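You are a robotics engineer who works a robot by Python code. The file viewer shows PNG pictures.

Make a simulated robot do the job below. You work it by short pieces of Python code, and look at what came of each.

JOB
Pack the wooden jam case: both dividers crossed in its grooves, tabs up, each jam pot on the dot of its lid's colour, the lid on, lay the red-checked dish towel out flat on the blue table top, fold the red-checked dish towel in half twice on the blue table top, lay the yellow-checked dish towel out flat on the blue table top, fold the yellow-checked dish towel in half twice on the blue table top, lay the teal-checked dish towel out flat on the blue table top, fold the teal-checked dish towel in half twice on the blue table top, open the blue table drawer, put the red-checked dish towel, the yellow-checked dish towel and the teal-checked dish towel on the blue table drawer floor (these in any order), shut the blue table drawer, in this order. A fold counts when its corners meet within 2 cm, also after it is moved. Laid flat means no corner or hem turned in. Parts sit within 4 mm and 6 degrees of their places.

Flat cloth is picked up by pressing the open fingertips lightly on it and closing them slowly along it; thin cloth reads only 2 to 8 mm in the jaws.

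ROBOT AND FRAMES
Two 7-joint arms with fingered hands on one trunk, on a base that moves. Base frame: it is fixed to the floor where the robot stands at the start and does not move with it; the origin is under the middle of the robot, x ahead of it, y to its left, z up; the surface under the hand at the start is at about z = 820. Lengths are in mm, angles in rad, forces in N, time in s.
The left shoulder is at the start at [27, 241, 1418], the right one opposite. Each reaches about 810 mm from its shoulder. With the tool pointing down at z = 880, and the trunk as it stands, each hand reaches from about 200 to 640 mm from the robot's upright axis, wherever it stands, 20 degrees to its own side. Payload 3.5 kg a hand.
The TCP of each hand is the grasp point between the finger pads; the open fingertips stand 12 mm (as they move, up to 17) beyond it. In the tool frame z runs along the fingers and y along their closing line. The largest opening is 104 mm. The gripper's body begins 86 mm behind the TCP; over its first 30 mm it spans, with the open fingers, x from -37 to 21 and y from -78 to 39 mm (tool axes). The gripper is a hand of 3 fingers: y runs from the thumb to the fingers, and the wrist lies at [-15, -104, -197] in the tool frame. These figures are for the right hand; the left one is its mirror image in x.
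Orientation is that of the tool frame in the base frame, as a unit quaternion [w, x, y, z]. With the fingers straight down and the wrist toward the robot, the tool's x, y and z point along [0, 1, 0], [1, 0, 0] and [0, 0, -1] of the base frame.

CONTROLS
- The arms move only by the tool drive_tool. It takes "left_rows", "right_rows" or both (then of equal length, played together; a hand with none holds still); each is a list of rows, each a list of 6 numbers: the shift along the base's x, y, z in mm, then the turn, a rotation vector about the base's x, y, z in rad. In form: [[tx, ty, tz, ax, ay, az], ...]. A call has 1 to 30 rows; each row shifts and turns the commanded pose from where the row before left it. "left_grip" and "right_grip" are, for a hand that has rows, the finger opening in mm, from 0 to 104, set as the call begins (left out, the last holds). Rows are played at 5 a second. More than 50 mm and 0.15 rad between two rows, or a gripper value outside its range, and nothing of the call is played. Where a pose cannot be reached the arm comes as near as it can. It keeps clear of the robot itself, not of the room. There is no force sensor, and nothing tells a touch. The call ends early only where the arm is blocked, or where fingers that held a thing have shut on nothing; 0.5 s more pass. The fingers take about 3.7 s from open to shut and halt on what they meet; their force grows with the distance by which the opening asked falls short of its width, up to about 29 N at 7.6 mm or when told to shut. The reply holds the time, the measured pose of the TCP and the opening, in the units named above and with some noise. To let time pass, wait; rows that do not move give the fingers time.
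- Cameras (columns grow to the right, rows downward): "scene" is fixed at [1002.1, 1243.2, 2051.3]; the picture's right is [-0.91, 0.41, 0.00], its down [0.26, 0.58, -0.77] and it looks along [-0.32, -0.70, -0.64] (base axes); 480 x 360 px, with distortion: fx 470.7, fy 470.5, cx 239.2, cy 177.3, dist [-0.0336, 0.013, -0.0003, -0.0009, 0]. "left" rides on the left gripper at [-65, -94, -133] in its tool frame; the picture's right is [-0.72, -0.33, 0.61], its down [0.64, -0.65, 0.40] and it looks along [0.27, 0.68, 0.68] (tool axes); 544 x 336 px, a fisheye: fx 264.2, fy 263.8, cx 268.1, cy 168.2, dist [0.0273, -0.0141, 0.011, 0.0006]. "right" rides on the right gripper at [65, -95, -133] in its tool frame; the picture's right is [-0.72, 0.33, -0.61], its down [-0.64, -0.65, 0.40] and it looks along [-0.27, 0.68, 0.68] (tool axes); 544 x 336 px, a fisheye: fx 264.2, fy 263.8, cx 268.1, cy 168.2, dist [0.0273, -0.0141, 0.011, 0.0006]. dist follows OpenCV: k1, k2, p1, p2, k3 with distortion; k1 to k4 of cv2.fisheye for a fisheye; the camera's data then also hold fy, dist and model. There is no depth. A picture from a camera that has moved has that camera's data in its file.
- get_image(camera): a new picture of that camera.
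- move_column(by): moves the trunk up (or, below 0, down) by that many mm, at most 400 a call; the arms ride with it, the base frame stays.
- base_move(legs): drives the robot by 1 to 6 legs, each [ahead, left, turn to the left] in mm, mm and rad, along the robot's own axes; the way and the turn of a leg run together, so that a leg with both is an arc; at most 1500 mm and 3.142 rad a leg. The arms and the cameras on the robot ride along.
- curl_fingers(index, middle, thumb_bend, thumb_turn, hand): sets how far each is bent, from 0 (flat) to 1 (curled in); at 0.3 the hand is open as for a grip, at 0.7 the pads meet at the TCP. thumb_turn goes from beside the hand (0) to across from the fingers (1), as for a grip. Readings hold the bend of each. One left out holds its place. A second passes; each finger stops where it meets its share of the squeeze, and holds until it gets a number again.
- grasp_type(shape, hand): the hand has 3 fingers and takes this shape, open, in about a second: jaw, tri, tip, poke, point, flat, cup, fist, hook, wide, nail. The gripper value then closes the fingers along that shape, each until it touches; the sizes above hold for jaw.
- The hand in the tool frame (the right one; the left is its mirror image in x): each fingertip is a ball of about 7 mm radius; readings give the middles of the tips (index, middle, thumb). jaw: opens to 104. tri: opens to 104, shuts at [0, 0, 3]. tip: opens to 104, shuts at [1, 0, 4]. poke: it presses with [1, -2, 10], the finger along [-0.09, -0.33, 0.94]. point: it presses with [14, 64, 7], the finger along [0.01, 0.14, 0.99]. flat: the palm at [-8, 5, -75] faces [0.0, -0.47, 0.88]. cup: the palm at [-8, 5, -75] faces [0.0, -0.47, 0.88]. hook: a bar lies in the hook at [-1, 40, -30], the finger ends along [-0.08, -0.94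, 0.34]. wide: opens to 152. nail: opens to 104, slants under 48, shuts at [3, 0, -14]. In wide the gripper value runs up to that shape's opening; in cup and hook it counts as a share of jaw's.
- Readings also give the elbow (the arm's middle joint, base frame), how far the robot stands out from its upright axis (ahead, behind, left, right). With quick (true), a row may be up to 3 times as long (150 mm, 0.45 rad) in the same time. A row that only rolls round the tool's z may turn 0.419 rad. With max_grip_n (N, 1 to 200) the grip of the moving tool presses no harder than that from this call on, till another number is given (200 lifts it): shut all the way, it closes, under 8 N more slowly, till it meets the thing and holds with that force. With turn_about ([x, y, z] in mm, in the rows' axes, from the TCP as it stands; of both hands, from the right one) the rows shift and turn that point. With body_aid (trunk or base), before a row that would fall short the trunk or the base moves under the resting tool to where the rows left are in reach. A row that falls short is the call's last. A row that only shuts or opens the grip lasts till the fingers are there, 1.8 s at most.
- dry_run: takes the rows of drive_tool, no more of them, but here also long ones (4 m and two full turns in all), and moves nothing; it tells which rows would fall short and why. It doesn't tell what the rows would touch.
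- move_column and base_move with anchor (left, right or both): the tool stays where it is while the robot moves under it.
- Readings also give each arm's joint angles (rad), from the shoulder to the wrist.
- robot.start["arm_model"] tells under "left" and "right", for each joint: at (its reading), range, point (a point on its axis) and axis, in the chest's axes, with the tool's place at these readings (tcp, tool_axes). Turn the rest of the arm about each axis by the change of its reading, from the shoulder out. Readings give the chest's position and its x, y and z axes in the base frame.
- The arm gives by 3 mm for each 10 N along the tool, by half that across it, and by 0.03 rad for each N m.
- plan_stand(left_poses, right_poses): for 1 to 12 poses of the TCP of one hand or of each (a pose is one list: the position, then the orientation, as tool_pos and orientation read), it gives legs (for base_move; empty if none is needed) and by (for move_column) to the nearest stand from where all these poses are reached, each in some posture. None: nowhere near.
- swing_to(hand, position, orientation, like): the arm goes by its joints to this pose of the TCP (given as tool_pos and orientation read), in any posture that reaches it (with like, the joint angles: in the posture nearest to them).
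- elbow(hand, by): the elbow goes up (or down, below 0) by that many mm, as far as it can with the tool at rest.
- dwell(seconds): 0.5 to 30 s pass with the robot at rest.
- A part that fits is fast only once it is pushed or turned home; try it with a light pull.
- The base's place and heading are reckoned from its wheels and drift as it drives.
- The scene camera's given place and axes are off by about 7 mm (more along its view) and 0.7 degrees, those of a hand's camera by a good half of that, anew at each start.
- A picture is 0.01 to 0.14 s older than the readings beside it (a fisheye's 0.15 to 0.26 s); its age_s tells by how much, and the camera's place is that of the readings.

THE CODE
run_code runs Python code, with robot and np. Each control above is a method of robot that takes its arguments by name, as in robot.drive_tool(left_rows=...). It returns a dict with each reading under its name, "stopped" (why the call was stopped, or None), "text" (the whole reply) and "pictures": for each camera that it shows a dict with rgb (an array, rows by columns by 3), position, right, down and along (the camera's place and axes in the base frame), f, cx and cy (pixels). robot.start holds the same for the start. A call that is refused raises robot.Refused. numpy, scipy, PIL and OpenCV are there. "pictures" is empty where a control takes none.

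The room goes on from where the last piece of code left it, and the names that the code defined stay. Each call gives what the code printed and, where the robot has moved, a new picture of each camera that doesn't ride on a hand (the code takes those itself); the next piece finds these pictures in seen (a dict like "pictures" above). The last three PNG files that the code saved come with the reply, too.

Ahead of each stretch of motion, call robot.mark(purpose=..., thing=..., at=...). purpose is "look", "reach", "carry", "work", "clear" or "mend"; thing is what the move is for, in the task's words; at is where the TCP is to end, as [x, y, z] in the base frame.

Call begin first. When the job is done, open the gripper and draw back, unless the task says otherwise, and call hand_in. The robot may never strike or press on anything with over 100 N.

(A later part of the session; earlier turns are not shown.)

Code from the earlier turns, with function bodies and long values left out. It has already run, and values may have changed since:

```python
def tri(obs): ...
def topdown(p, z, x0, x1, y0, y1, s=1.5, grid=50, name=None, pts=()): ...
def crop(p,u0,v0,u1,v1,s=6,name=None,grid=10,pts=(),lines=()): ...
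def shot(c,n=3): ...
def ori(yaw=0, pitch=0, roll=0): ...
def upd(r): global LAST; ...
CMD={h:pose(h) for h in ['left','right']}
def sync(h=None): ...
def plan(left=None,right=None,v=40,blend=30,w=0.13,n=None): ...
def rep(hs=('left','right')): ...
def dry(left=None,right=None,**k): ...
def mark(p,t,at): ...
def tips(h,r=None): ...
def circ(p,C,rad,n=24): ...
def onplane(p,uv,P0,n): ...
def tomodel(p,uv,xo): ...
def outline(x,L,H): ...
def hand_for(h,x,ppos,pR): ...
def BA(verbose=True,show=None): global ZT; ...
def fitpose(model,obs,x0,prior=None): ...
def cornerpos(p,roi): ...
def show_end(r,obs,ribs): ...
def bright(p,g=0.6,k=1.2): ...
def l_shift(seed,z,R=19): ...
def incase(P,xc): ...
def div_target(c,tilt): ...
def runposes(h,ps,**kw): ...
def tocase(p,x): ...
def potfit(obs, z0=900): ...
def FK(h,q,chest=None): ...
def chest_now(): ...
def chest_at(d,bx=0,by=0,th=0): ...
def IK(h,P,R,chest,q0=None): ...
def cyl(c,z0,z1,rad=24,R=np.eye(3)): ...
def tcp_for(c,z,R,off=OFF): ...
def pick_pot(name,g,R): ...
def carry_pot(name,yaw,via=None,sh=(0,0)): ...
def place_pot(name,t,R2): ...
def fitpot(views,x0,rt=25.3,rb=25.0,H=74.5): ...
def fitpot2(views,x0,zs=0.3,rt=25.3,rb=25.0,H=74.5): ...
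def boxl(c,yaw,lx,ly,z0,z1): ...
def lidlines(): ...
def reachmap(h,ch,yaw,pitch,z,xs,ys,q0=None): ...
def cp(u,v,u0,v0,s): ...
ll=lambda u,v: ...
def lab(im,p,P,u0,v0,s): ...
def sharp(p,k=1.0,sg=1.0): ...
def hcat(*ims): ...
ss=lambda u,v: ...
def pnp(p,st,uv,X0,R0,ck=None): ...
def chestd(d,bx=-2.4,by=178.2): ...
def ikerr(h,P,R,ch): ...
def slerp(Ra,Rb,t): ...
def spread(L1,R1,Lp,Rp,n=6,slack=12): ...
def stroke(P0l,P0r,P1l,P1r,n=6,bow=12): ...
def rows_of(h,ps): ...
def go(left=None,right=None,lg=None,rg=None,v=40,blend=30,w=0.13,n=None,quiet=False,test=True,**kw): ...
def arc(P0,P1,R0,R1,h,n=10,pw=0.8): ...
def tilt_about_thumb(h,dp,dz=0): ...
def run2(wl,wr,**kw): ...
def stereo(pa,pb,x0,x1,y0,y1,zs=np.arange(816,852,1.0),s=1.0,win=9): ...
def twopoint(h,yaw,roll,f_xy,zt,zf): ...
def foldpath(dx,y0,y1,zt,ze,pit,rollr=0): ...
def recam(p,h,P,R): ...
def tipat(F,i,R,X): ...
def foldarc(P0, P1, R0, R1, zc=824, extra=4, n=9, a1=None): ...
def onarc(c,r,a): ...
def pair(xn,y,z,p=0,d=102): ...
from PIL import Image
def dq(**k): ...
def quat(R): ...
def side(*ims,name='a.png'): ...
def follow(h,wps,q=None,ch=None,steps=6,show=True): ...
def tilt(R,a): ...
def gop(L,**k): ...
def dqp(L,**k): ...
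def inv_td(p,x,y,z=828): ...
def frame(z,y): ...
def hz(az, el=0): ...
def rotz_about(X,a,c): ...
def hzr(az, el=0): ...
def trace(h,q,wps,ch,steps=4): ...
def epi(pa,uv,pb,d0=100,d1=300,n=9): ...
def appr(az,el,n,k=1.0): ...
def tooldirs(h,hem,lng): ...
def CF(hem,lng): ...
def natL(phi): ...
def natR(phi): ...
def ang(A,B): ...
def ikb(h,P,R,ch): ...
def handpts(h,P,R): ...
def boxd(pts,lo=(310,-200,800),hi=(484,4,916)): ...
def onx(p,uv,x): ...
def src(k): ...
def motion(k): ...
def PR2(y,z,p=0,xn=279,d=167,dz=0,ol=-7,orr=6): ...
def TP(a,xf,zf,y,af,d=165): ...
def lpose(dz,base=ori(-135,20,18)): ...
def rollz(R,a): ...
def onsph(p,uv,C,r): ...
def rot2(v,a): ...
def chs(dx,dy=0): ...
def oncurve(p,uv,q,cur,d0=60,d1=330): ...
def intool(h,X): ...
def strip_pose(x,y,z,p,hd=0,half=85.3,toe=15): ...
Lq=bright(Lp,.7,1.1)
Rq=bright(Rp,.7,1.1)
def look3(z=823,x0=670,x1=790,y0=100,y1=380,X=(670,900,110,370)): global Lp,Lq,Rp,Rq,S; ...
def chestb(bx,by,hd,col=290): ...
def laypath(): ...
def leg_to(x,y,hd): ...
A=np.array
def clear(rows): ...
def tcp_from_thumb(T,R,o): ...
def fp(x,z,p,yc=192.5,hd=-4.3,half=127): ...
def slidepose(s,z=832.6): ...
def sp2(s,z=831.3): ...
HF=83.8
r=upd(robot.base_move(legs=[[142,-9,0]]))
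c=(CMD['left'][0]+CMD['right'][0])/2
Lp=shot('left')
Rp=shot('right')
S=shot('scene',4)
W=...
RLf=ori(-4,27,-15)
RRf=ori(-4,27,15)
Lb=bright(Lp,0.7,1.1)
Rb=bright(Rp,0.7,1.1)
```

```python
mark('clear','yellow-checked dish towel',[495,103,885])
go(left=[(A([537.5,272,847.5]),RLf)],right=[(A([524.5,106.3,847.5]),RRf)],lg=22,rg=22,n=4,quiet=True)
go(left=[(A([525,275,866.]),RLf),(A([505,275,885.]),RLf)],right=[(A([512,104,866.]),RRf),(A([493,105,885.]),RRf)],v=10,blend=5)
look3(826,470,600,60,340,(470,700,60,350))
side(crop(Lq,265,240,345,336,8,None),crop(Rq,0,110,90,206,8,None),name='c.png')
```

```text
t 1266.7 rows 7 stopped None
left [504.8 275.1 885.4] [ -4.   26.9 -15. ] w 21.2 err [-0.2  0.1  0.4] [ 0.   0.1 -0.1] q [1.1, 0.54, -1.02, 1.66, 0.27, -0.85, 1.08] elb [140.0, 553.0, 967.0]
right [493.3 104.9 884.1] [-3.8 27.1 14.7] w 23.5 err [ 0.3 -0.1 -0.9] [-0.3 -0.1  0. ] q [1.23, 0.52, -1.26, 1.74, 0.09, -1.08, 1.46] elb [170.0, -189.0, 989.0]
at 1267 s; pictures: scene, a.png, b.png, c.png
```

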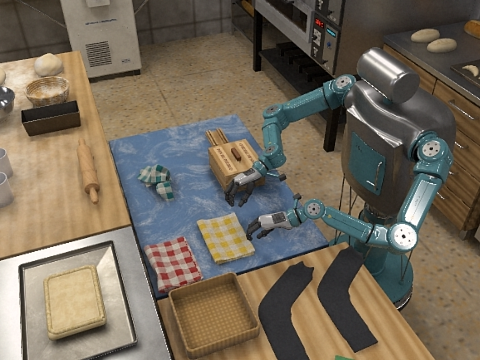

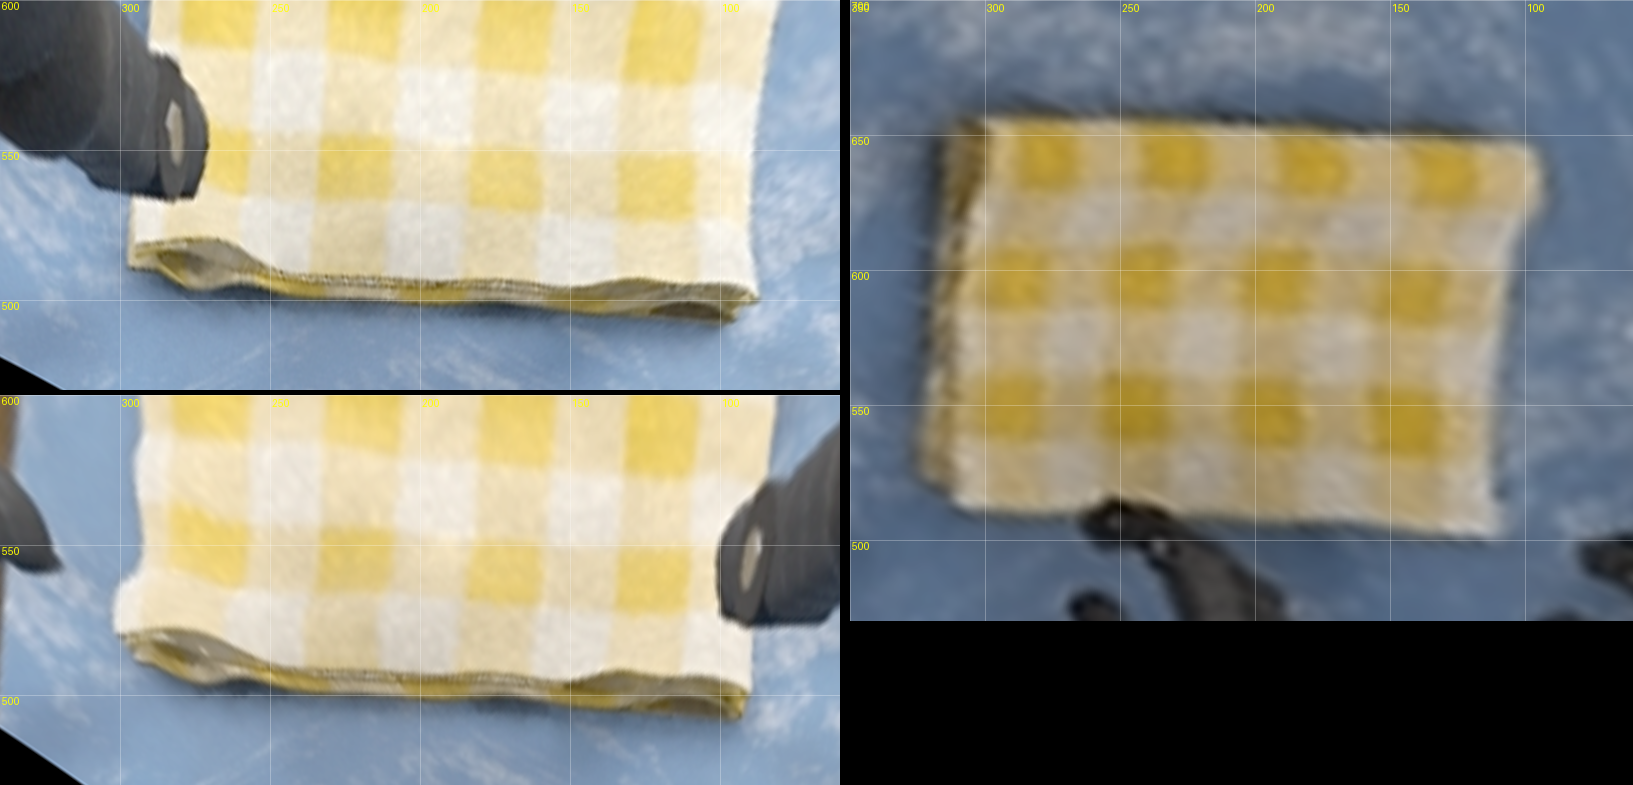

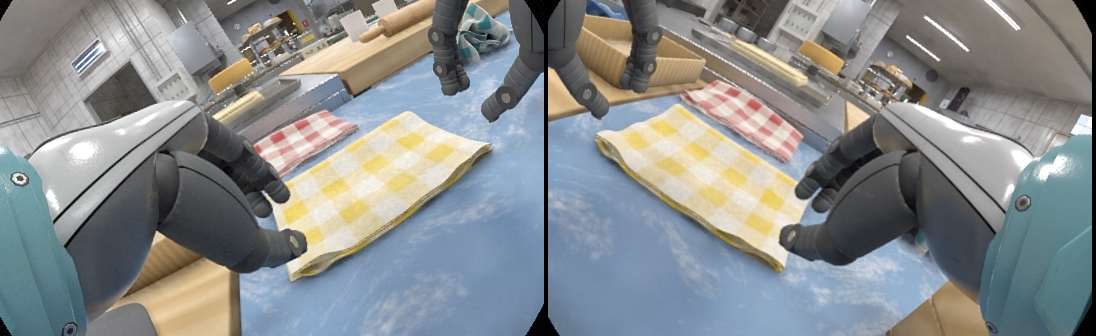

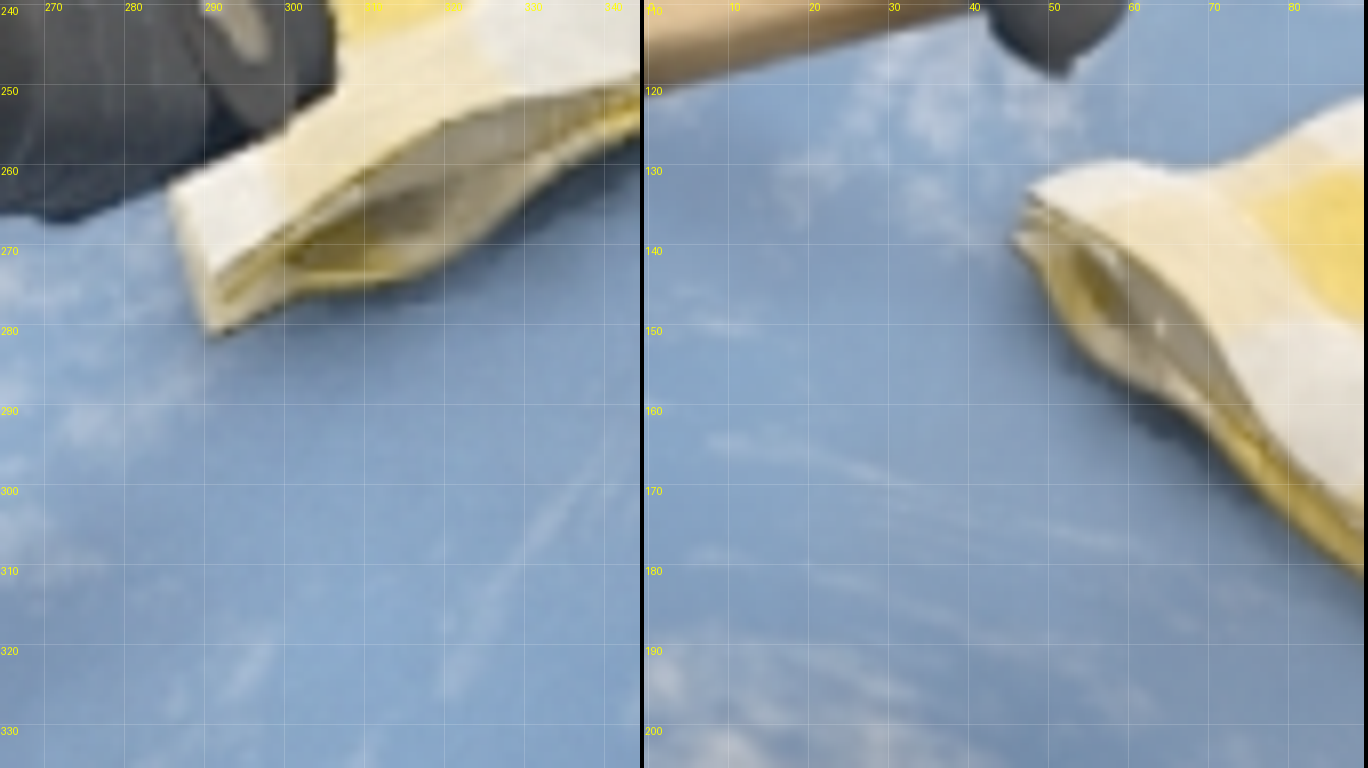

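```python
C=[]
for nm,ul,ur in (('top',(290.5,274.5),(47.5,133.5)),('3rd',(292,277.5),(47.5,136)),('2nd',(300.5,272.5),(52,141)),('bottom',(290.5,282),(45,139.5))):
    X,e=tri([(Lp,ul),(Rp,ur)]); C.append(X); print(nm,X.round(1),np.round(e,1).ravel())
print(np.round([[np.linalg.norm(a-b) for a in C] for b in C],1))
for nm,ul,ur in (('tube top',(492,144),(238,266)),('far right',(409,111),(262,196)),('far left',(275,178),(131,104))):
    X,e=tri([(Lp,ul),(Rp,ur)]); print(nm,X.round(1),np.round(e,1).ravel())
S=shot('scene',8)
topdown(S,820,420,880,-380,340,2.2,name='a.png')
crop(S,120,140,230,230,10,'b.png')
crop(Lq,420,0,544,90,8,'c.png')
```

```text
top [512.  294.1 832.2] [-0.1 -0.3 -0.2  0.2]
3rd [513.  294.8 828.4] [-0.4 -0.8 -0.5  0.6]
2nd [512.5 287.1 828. ] [-0.1 -0.2 -0.1  0.1]
bottom [514.9 298.6 822.3] [-0.1 -0.2 -0.1  0.1]
[[ 0.   4.   8.2 11.3]
 [ 4.   0.   7.7  7.4]
 [ 8.2  7.7  0.  13.1]
 [11.3  7.4 13.1  0. ]]
tube top [496.9  90.2 829.3] [-1.  -1.5 -1.1  1.7]
far right [627.7  78.8 834.2] [ 0.5  0.8  0.5 -0.8]
far left [609.  265.1 862.1] [ 2.1  3.1  1.7 -3. ]
at 1267 s; pictures: a.png, b.png, c.png
```

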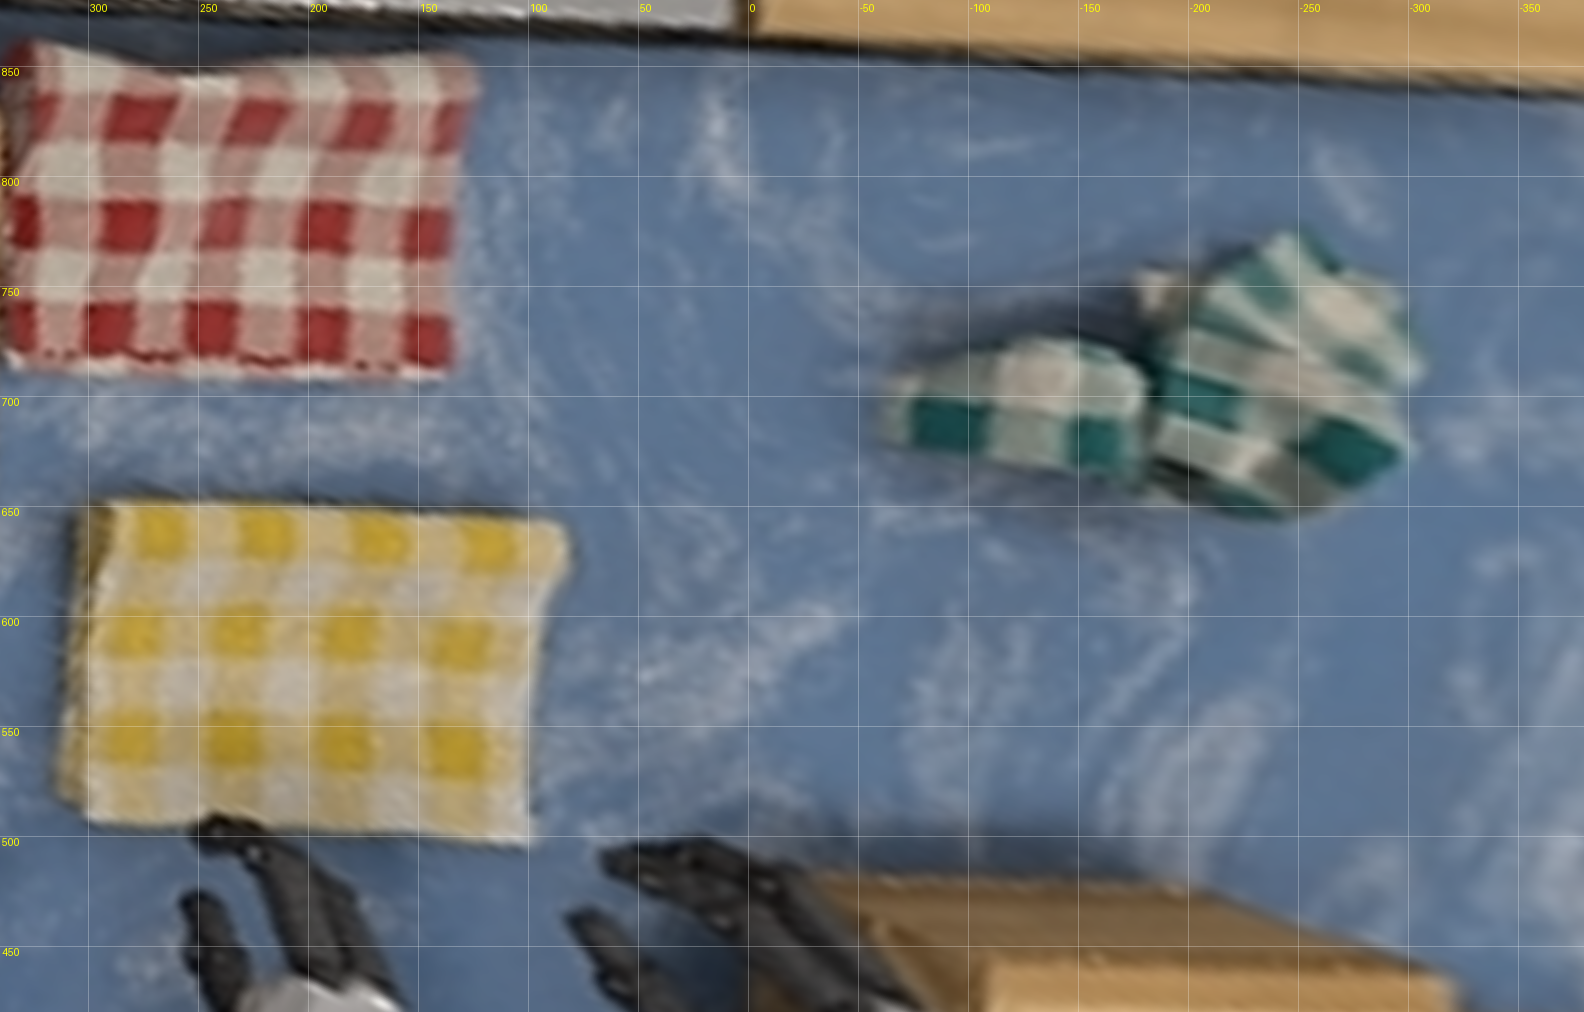

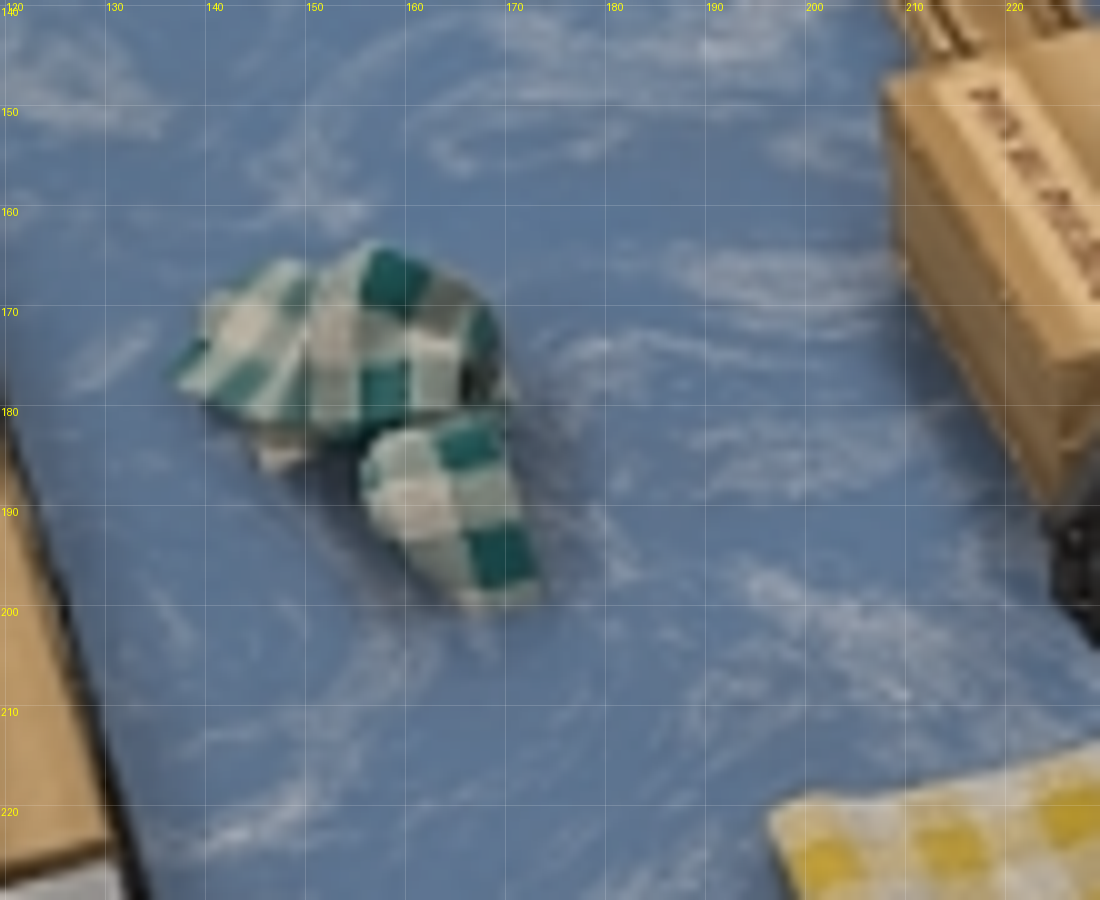

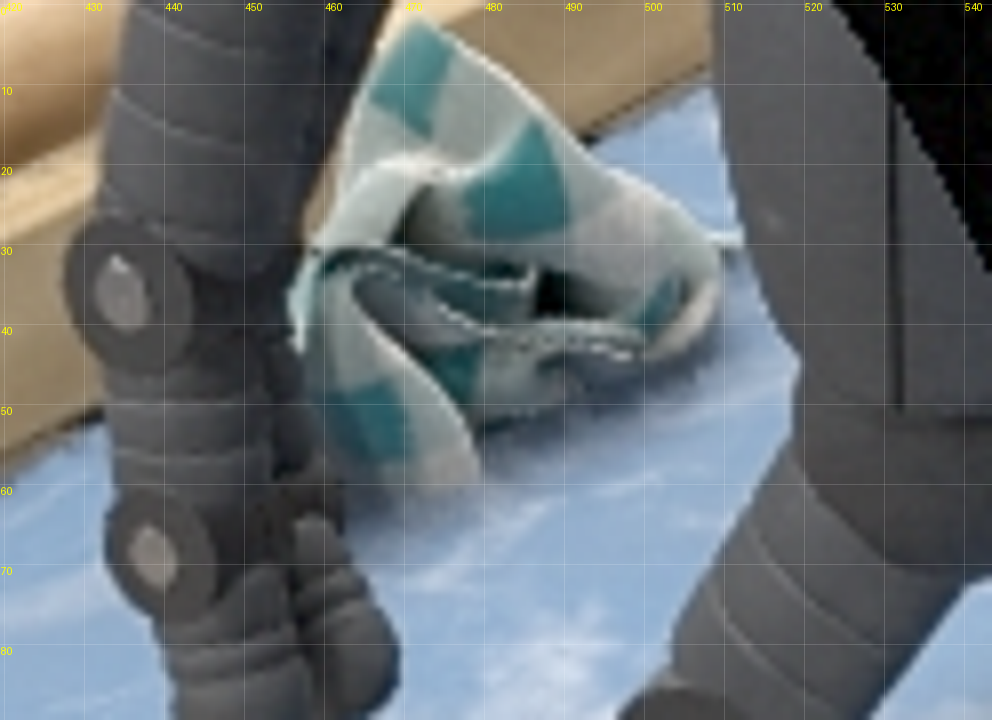

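```python
DB=A([138.,-43.,0]); RS=ori(55,0.7,0)
Lw=[(A([440,340,925.]),ori(-12,27,-10)),(A([470,410,945.])-DB,ori(-25,27,-5))]
Rw=[(A([470,150,905.]),ori(20,15,8)),(A([576,187,885.])-DB,RS)]
print(dq(left=Lw,right=Rw,v=35))
rows,end=plan(Lw,Rw,35,20,0.13,None); print(clear(rows))
ql=follow('left',Lw);qr=follow('right',Rw)
ch=chest_now(); ch2=(ch[0]+DB,ch[1])
W=[(A([576,187,885.]),RS),(A([576,187,834.]),RS),(A([573,30,834.]),RS),(A([568,-138,834.]),RS),(A([575,-138,890.]),RS)]
for o in trace('right',qr,W,ch2): print(o[0],round(o[1],1),o[2].round())
print([round(boxd(handpts('right',*w))) for w in W])
```

```text
every row is in reach
([52, 58, 68, 80, 91, 103, 116, 130, 144, 150], [74, 95, 118, 141, 159, 164, 171, 179, 186, 189])
   [440. 340. 925.] [ 1.1   0.88 -1.    2.    0.48 -0.85  0.98] 0.0 [  93.  634. 1006.]
   [332. 453. 945.] [ 1.05  1.53 -1.03  2.25  0.94 -0.37  0.63] 0.0 [ -47.  716. 1111.]
   [470. 150. 905.] [ 1.45  0.49 -1.33  1.65  0.69 -0.96  0.97] 0.0 [ 197. -180. 1043.]
   [438. 230. 885.] [ 1.57  0.2  -1.39  1.25  1.28 -0.98  0.1 ] 0.0 [ 225.  -93. 1069.]
[ 1.49  0.18 -1.43  1.2   1.23 -0.9   0.07] 0.0 [ 357. -131. 1043.]
[ 1.44  0.61 -1.37  1.47  1.39 -0.9  -0.15] 0.0 [ 319. -256. 1044.]
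[ 1.36  0.93 -1.25  1.41  1.7  -0.95 -0.63] 0.0 [ 258. -332. 1051.]
[ 1.46  0.93 -1.22  1.42  1.72 -1.07 -0.58] 0.0 [ 264. -332. 1073.]
[135, 110, 25, 22, 49]
at 1267 s; pictures: scene
```

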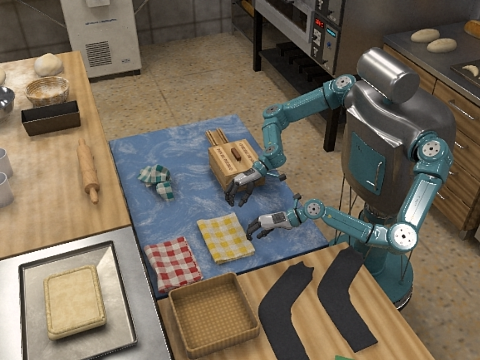

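```python
mark('reach','yellow-checked dish towel',[576,187,836])
go(left=Lw,right=Rw,rg=84,v=35,blend=20,quiet=True)
r=upd(robot.elbow(hand='right',by=50))
r=upd(robot.base_move(legs=[[137,-46,-0.015]])); print(r['stopped'],r['robot x, y, heading']); sync(); rep()
print(tips('right').round(1))
Lp=shot('left');Rp=shot('right');S=shot('scene',4)
side(topdown(Lp,830,450,720,20,340,2.3,pts=tips('right')),topdown(Rp,830,450,720,20,340,2.3,pts=tips('right')),name='a.png')
side(Image.fromarray(Lp['rgb']),Image.fromarray(Rp['rgb']),name='b.png')
```

```text
None [-25.4, 125.8, -0.003]
left [477.2 400.  945.1] [-25.6  27.   -5. ] w 21.2 err [0. 0. 0.] [0. 0. 0.] q [1.02, 1.53, -1.01, 2.25, 0.92, -0.37, 0.65] elb [101.0, 669.0, 1112.0]
right [580.  175.4 883.5] [54.   0.9  0.3] w 83.8 err [0. 0. 0.] [0. 0. 0.] q [1.8, 0.19, -1.79, 1.24, 1.58, -0.72, 0.14] elb [366.1, -143.0, 1129.0]
[[603.3 218.6 879.9]
 [617.5 208.7 881. ]
 [551.3 134.9 879.4]]
at 1272 s; pictures: scene, a.png, b.png
```

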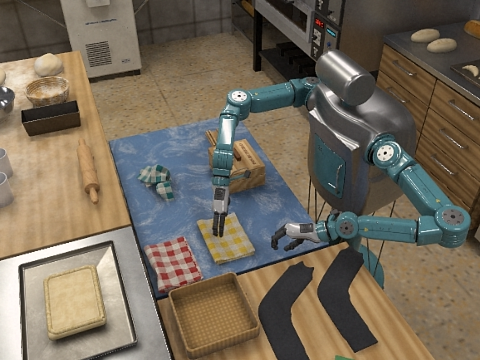

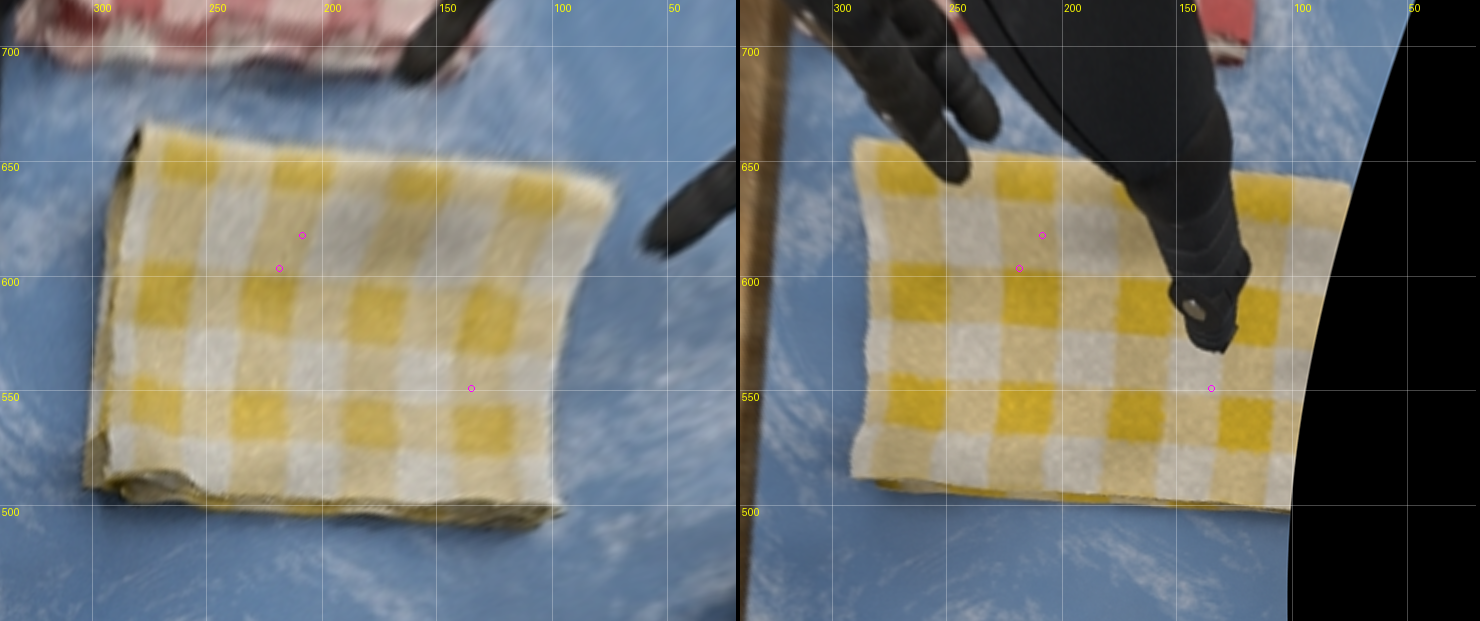

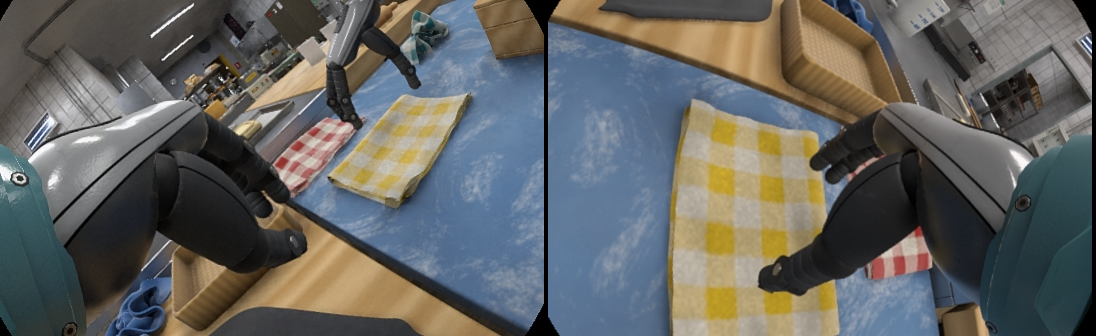

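```python
RS=ori(56,0.3,0)
go(right=[(A([571,180,846.]),RS)],v=16,quiet=True)
go(right=[(A([571,180,835.]),RS)],v=5)
print(tips('right').round(1))
Lp=shot('left');Rp=shot('right')
side(crop(Lp,300,60,500,230,4,None),crop(Rp,90,60,330,336,3,None),name='a.png')
```

```text
t 1273.9 rows 4 stopped None
right [571.2 179.4 835.3] [55.8  0.4  0.2] w 83.8 err [ 0.2 -0.6  0.3] [ 0.2  0.1 -0.2] q [1.71, 0.17, -1.81, 1.22, 1.52, -0.67, 0.12] elb [366.0, -137.0, 1101.0]
[[593.1 223.3 831.3]
 [607.6 213.8 832.4]
 [543.8 138.  831.6]]
at 1274 s; pictures: scene, a.png
```

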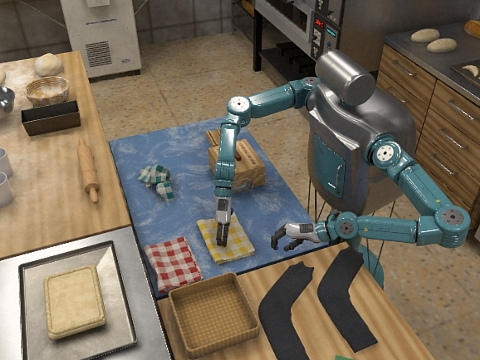

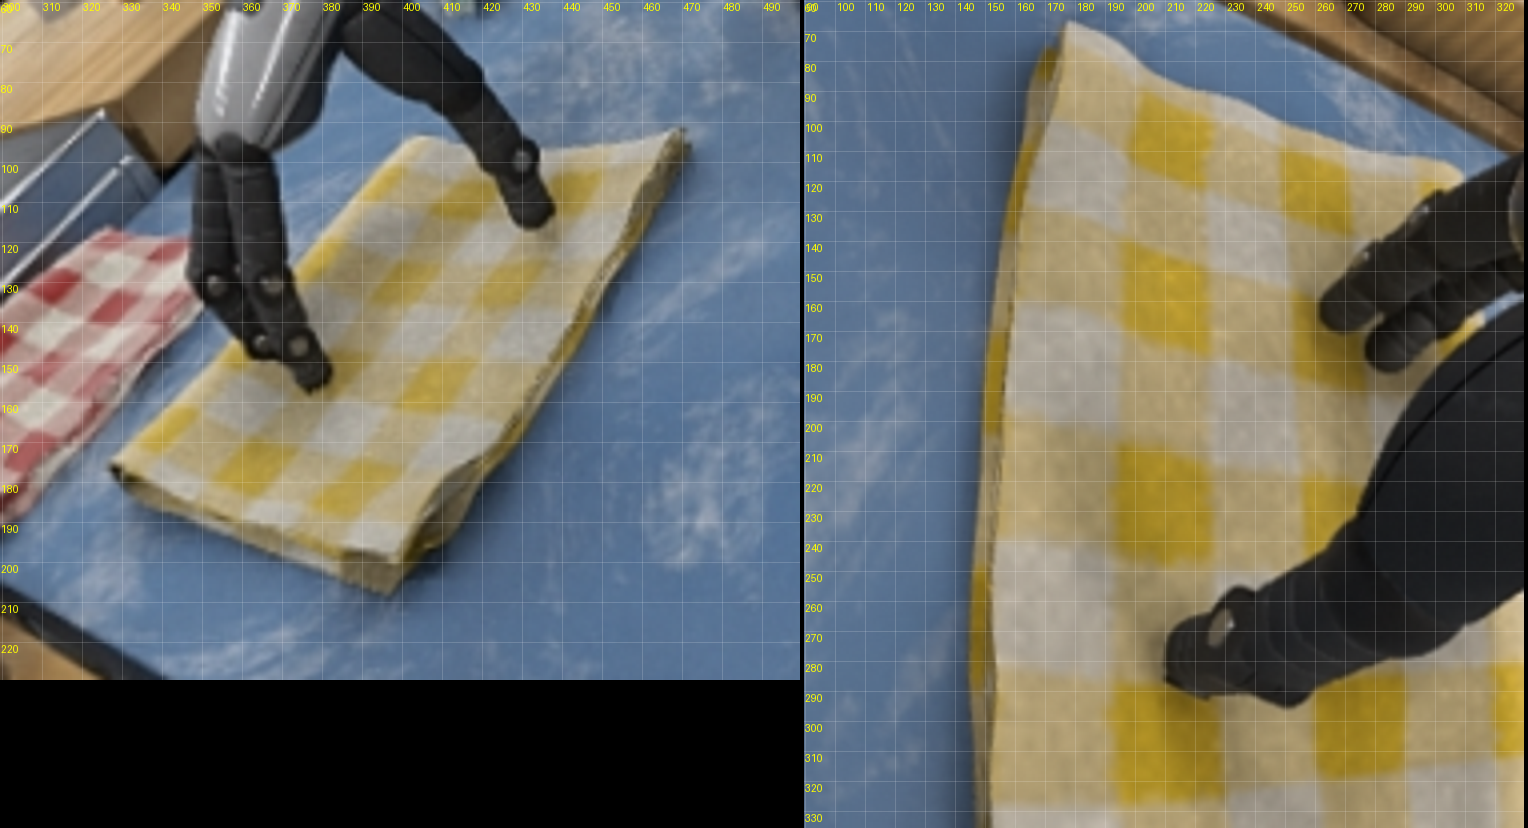

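```python
Rp0=Rp
mark('carry','yellow-checked dish towel',[566,-145,833])
go(right=[(A([571,180,832.8]),RS),(A([570,80,832.8]),ori(57,0.3,0))],v=11,blend=1)
print(tips('right').round(1))
Lp=shot('left');Rp=shot('right')
side(crop(Rp0,90,40,330,336,3,None),crop(Rp,90,40,330,336,3,None),name='a.png')
side(topdown(Lp,825,450,720,-60,260,2.3,pts=tips('right')),crop(Lp,360,20,500,160,5,None),name='b.png')
```

```text
t 1276.7 rows 11 stopped None
right [569.8  80.3 834.1] [56.8  0.3 -0.2] w 85.7 err [-0.2  0.3  1.3] [-0.1 -0.1 -0.2] q [1.72, 0.45, -1.81, 1.41, 1.6, -0.65, -0.04] elb [348.0, -220.0, 1104.0]
[[590.7 122.7 830.3]
 [605.4 115.2 829.9]
 [543.4  39.6 829.4]]
at 1278 s; pictures: scene, a.png, b.png
```

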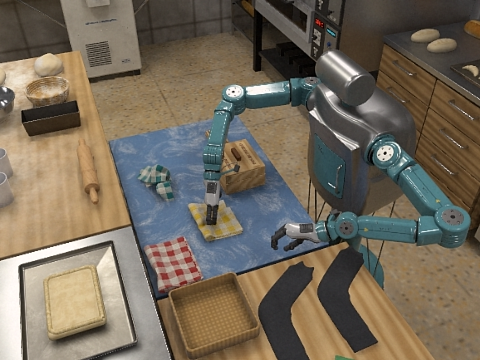

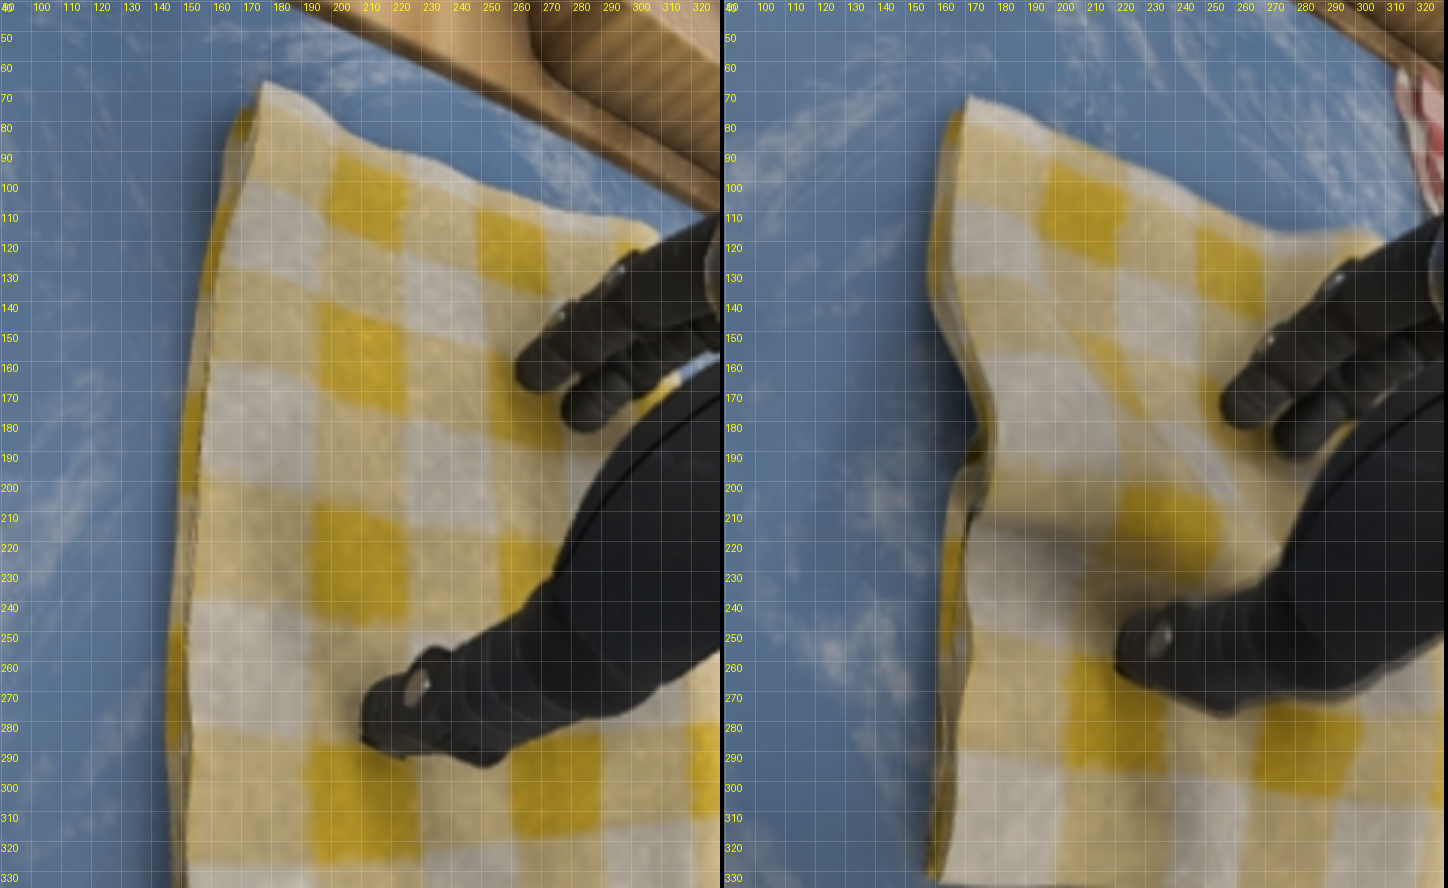

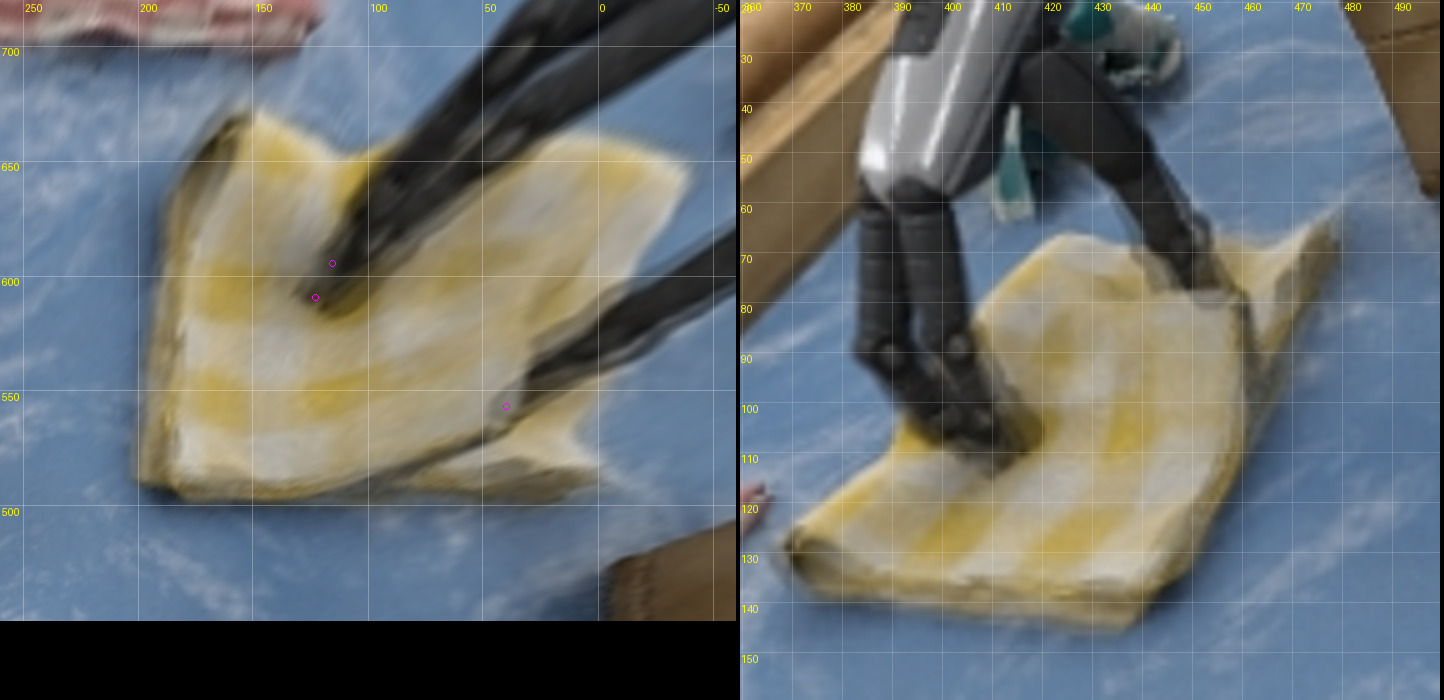

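```python
Lp=shot('left');Rp=shot('right');S=shot('scene',6)
side(crop(Rp,90,40,330,336,3,None),crop(Lp,360,20,500,160,5,None),name='a.png')
topdown(S,825,450,760,-260,260,2.5,name='b.png',pts=tips('right'))
```

```text
at 1278 s; pictures: a.png, b.png
```

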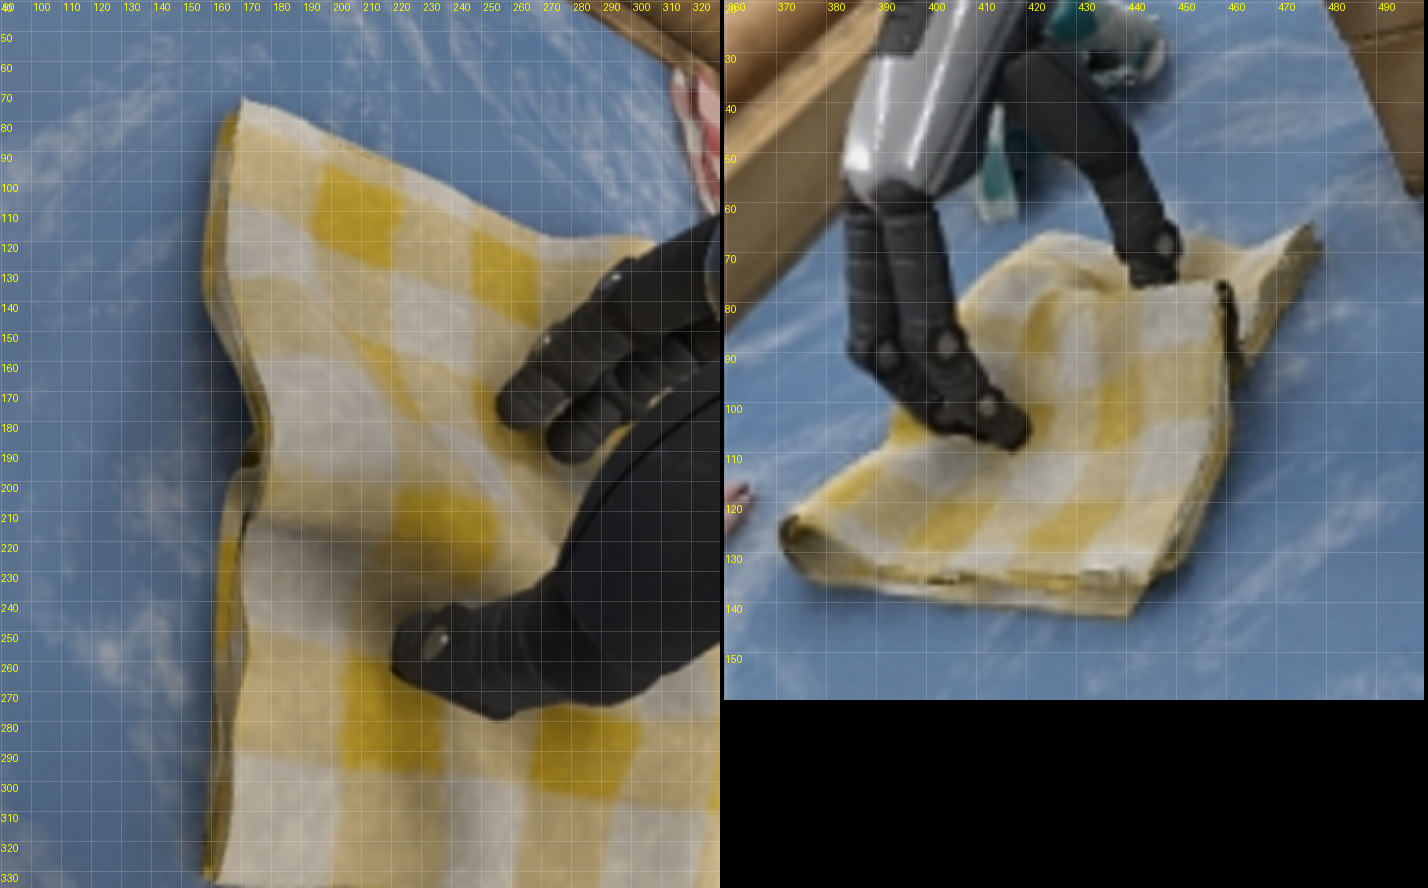

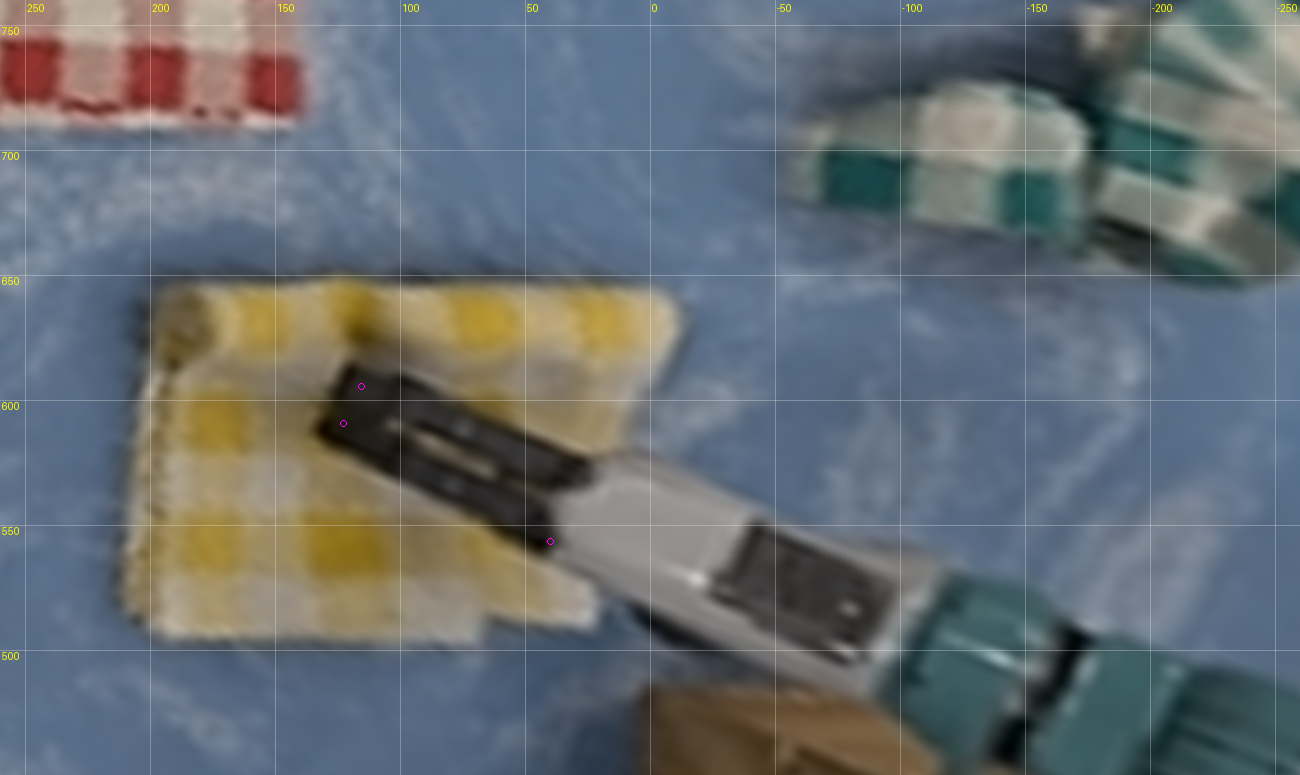

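```python
mark('mend','yellow-checked dish towel',[572,40,875])
Rw=[(A([570,80,858.]),ori(57,0.3,0)),(A([572,45,880.]),ori(5,0,0))]
print(dq(right=Rw,v=20)); follow('right',Rw); print(boxd(handpts('right',A([570,-190,833.]),ori(5,0,0))))
go(right=[(A([570,80,850.]),ori(57,0.3,0))],rg=96,v=10,quiet=True)
go(right=Rw,rg=22,v=20,w=0.12,blend=6)
Lp=shot('left');Rp=shot('right');S=shot('scene',6)
side(crop(Rp,40,40,330,336,3,None),crop(Lp,350,20,500,160,5,None),name='a.png')
side(topdown(Lp,826,450,720,-60,260,2.3),topdown(Rp,830,450,720,-60,260,2.3,pts=tips('right')),name='b.png')
```

```text
every row is in reach
   [570.  80. 858.] [ 1.76  0.47 -1.79  1.43  1.62 -0.69 -0.05] 0.0 [ 347. -224. 1117.]
   [572.  45. 880.] [ 1.83  0.47 -1.81  1.69  0.96 -1.13  1.34] 0.0 [ 347. -224. 1137.]
7.128546677898488
t 1281.4 rows 10 stopped None
right [572.2  45.7 880.9] [ 5.1  0.1 -0.3] w 22.9 err [0.2 0.7 0.9] [-0.3 -0.2  0.1] q [1.87, 0.45, -1.87, 1.69, 0.98, -1.1, 1.36] elb [347.0, -220.0, 1148.0]
at 1281 s; pictures: scene, a.png, b.png
```

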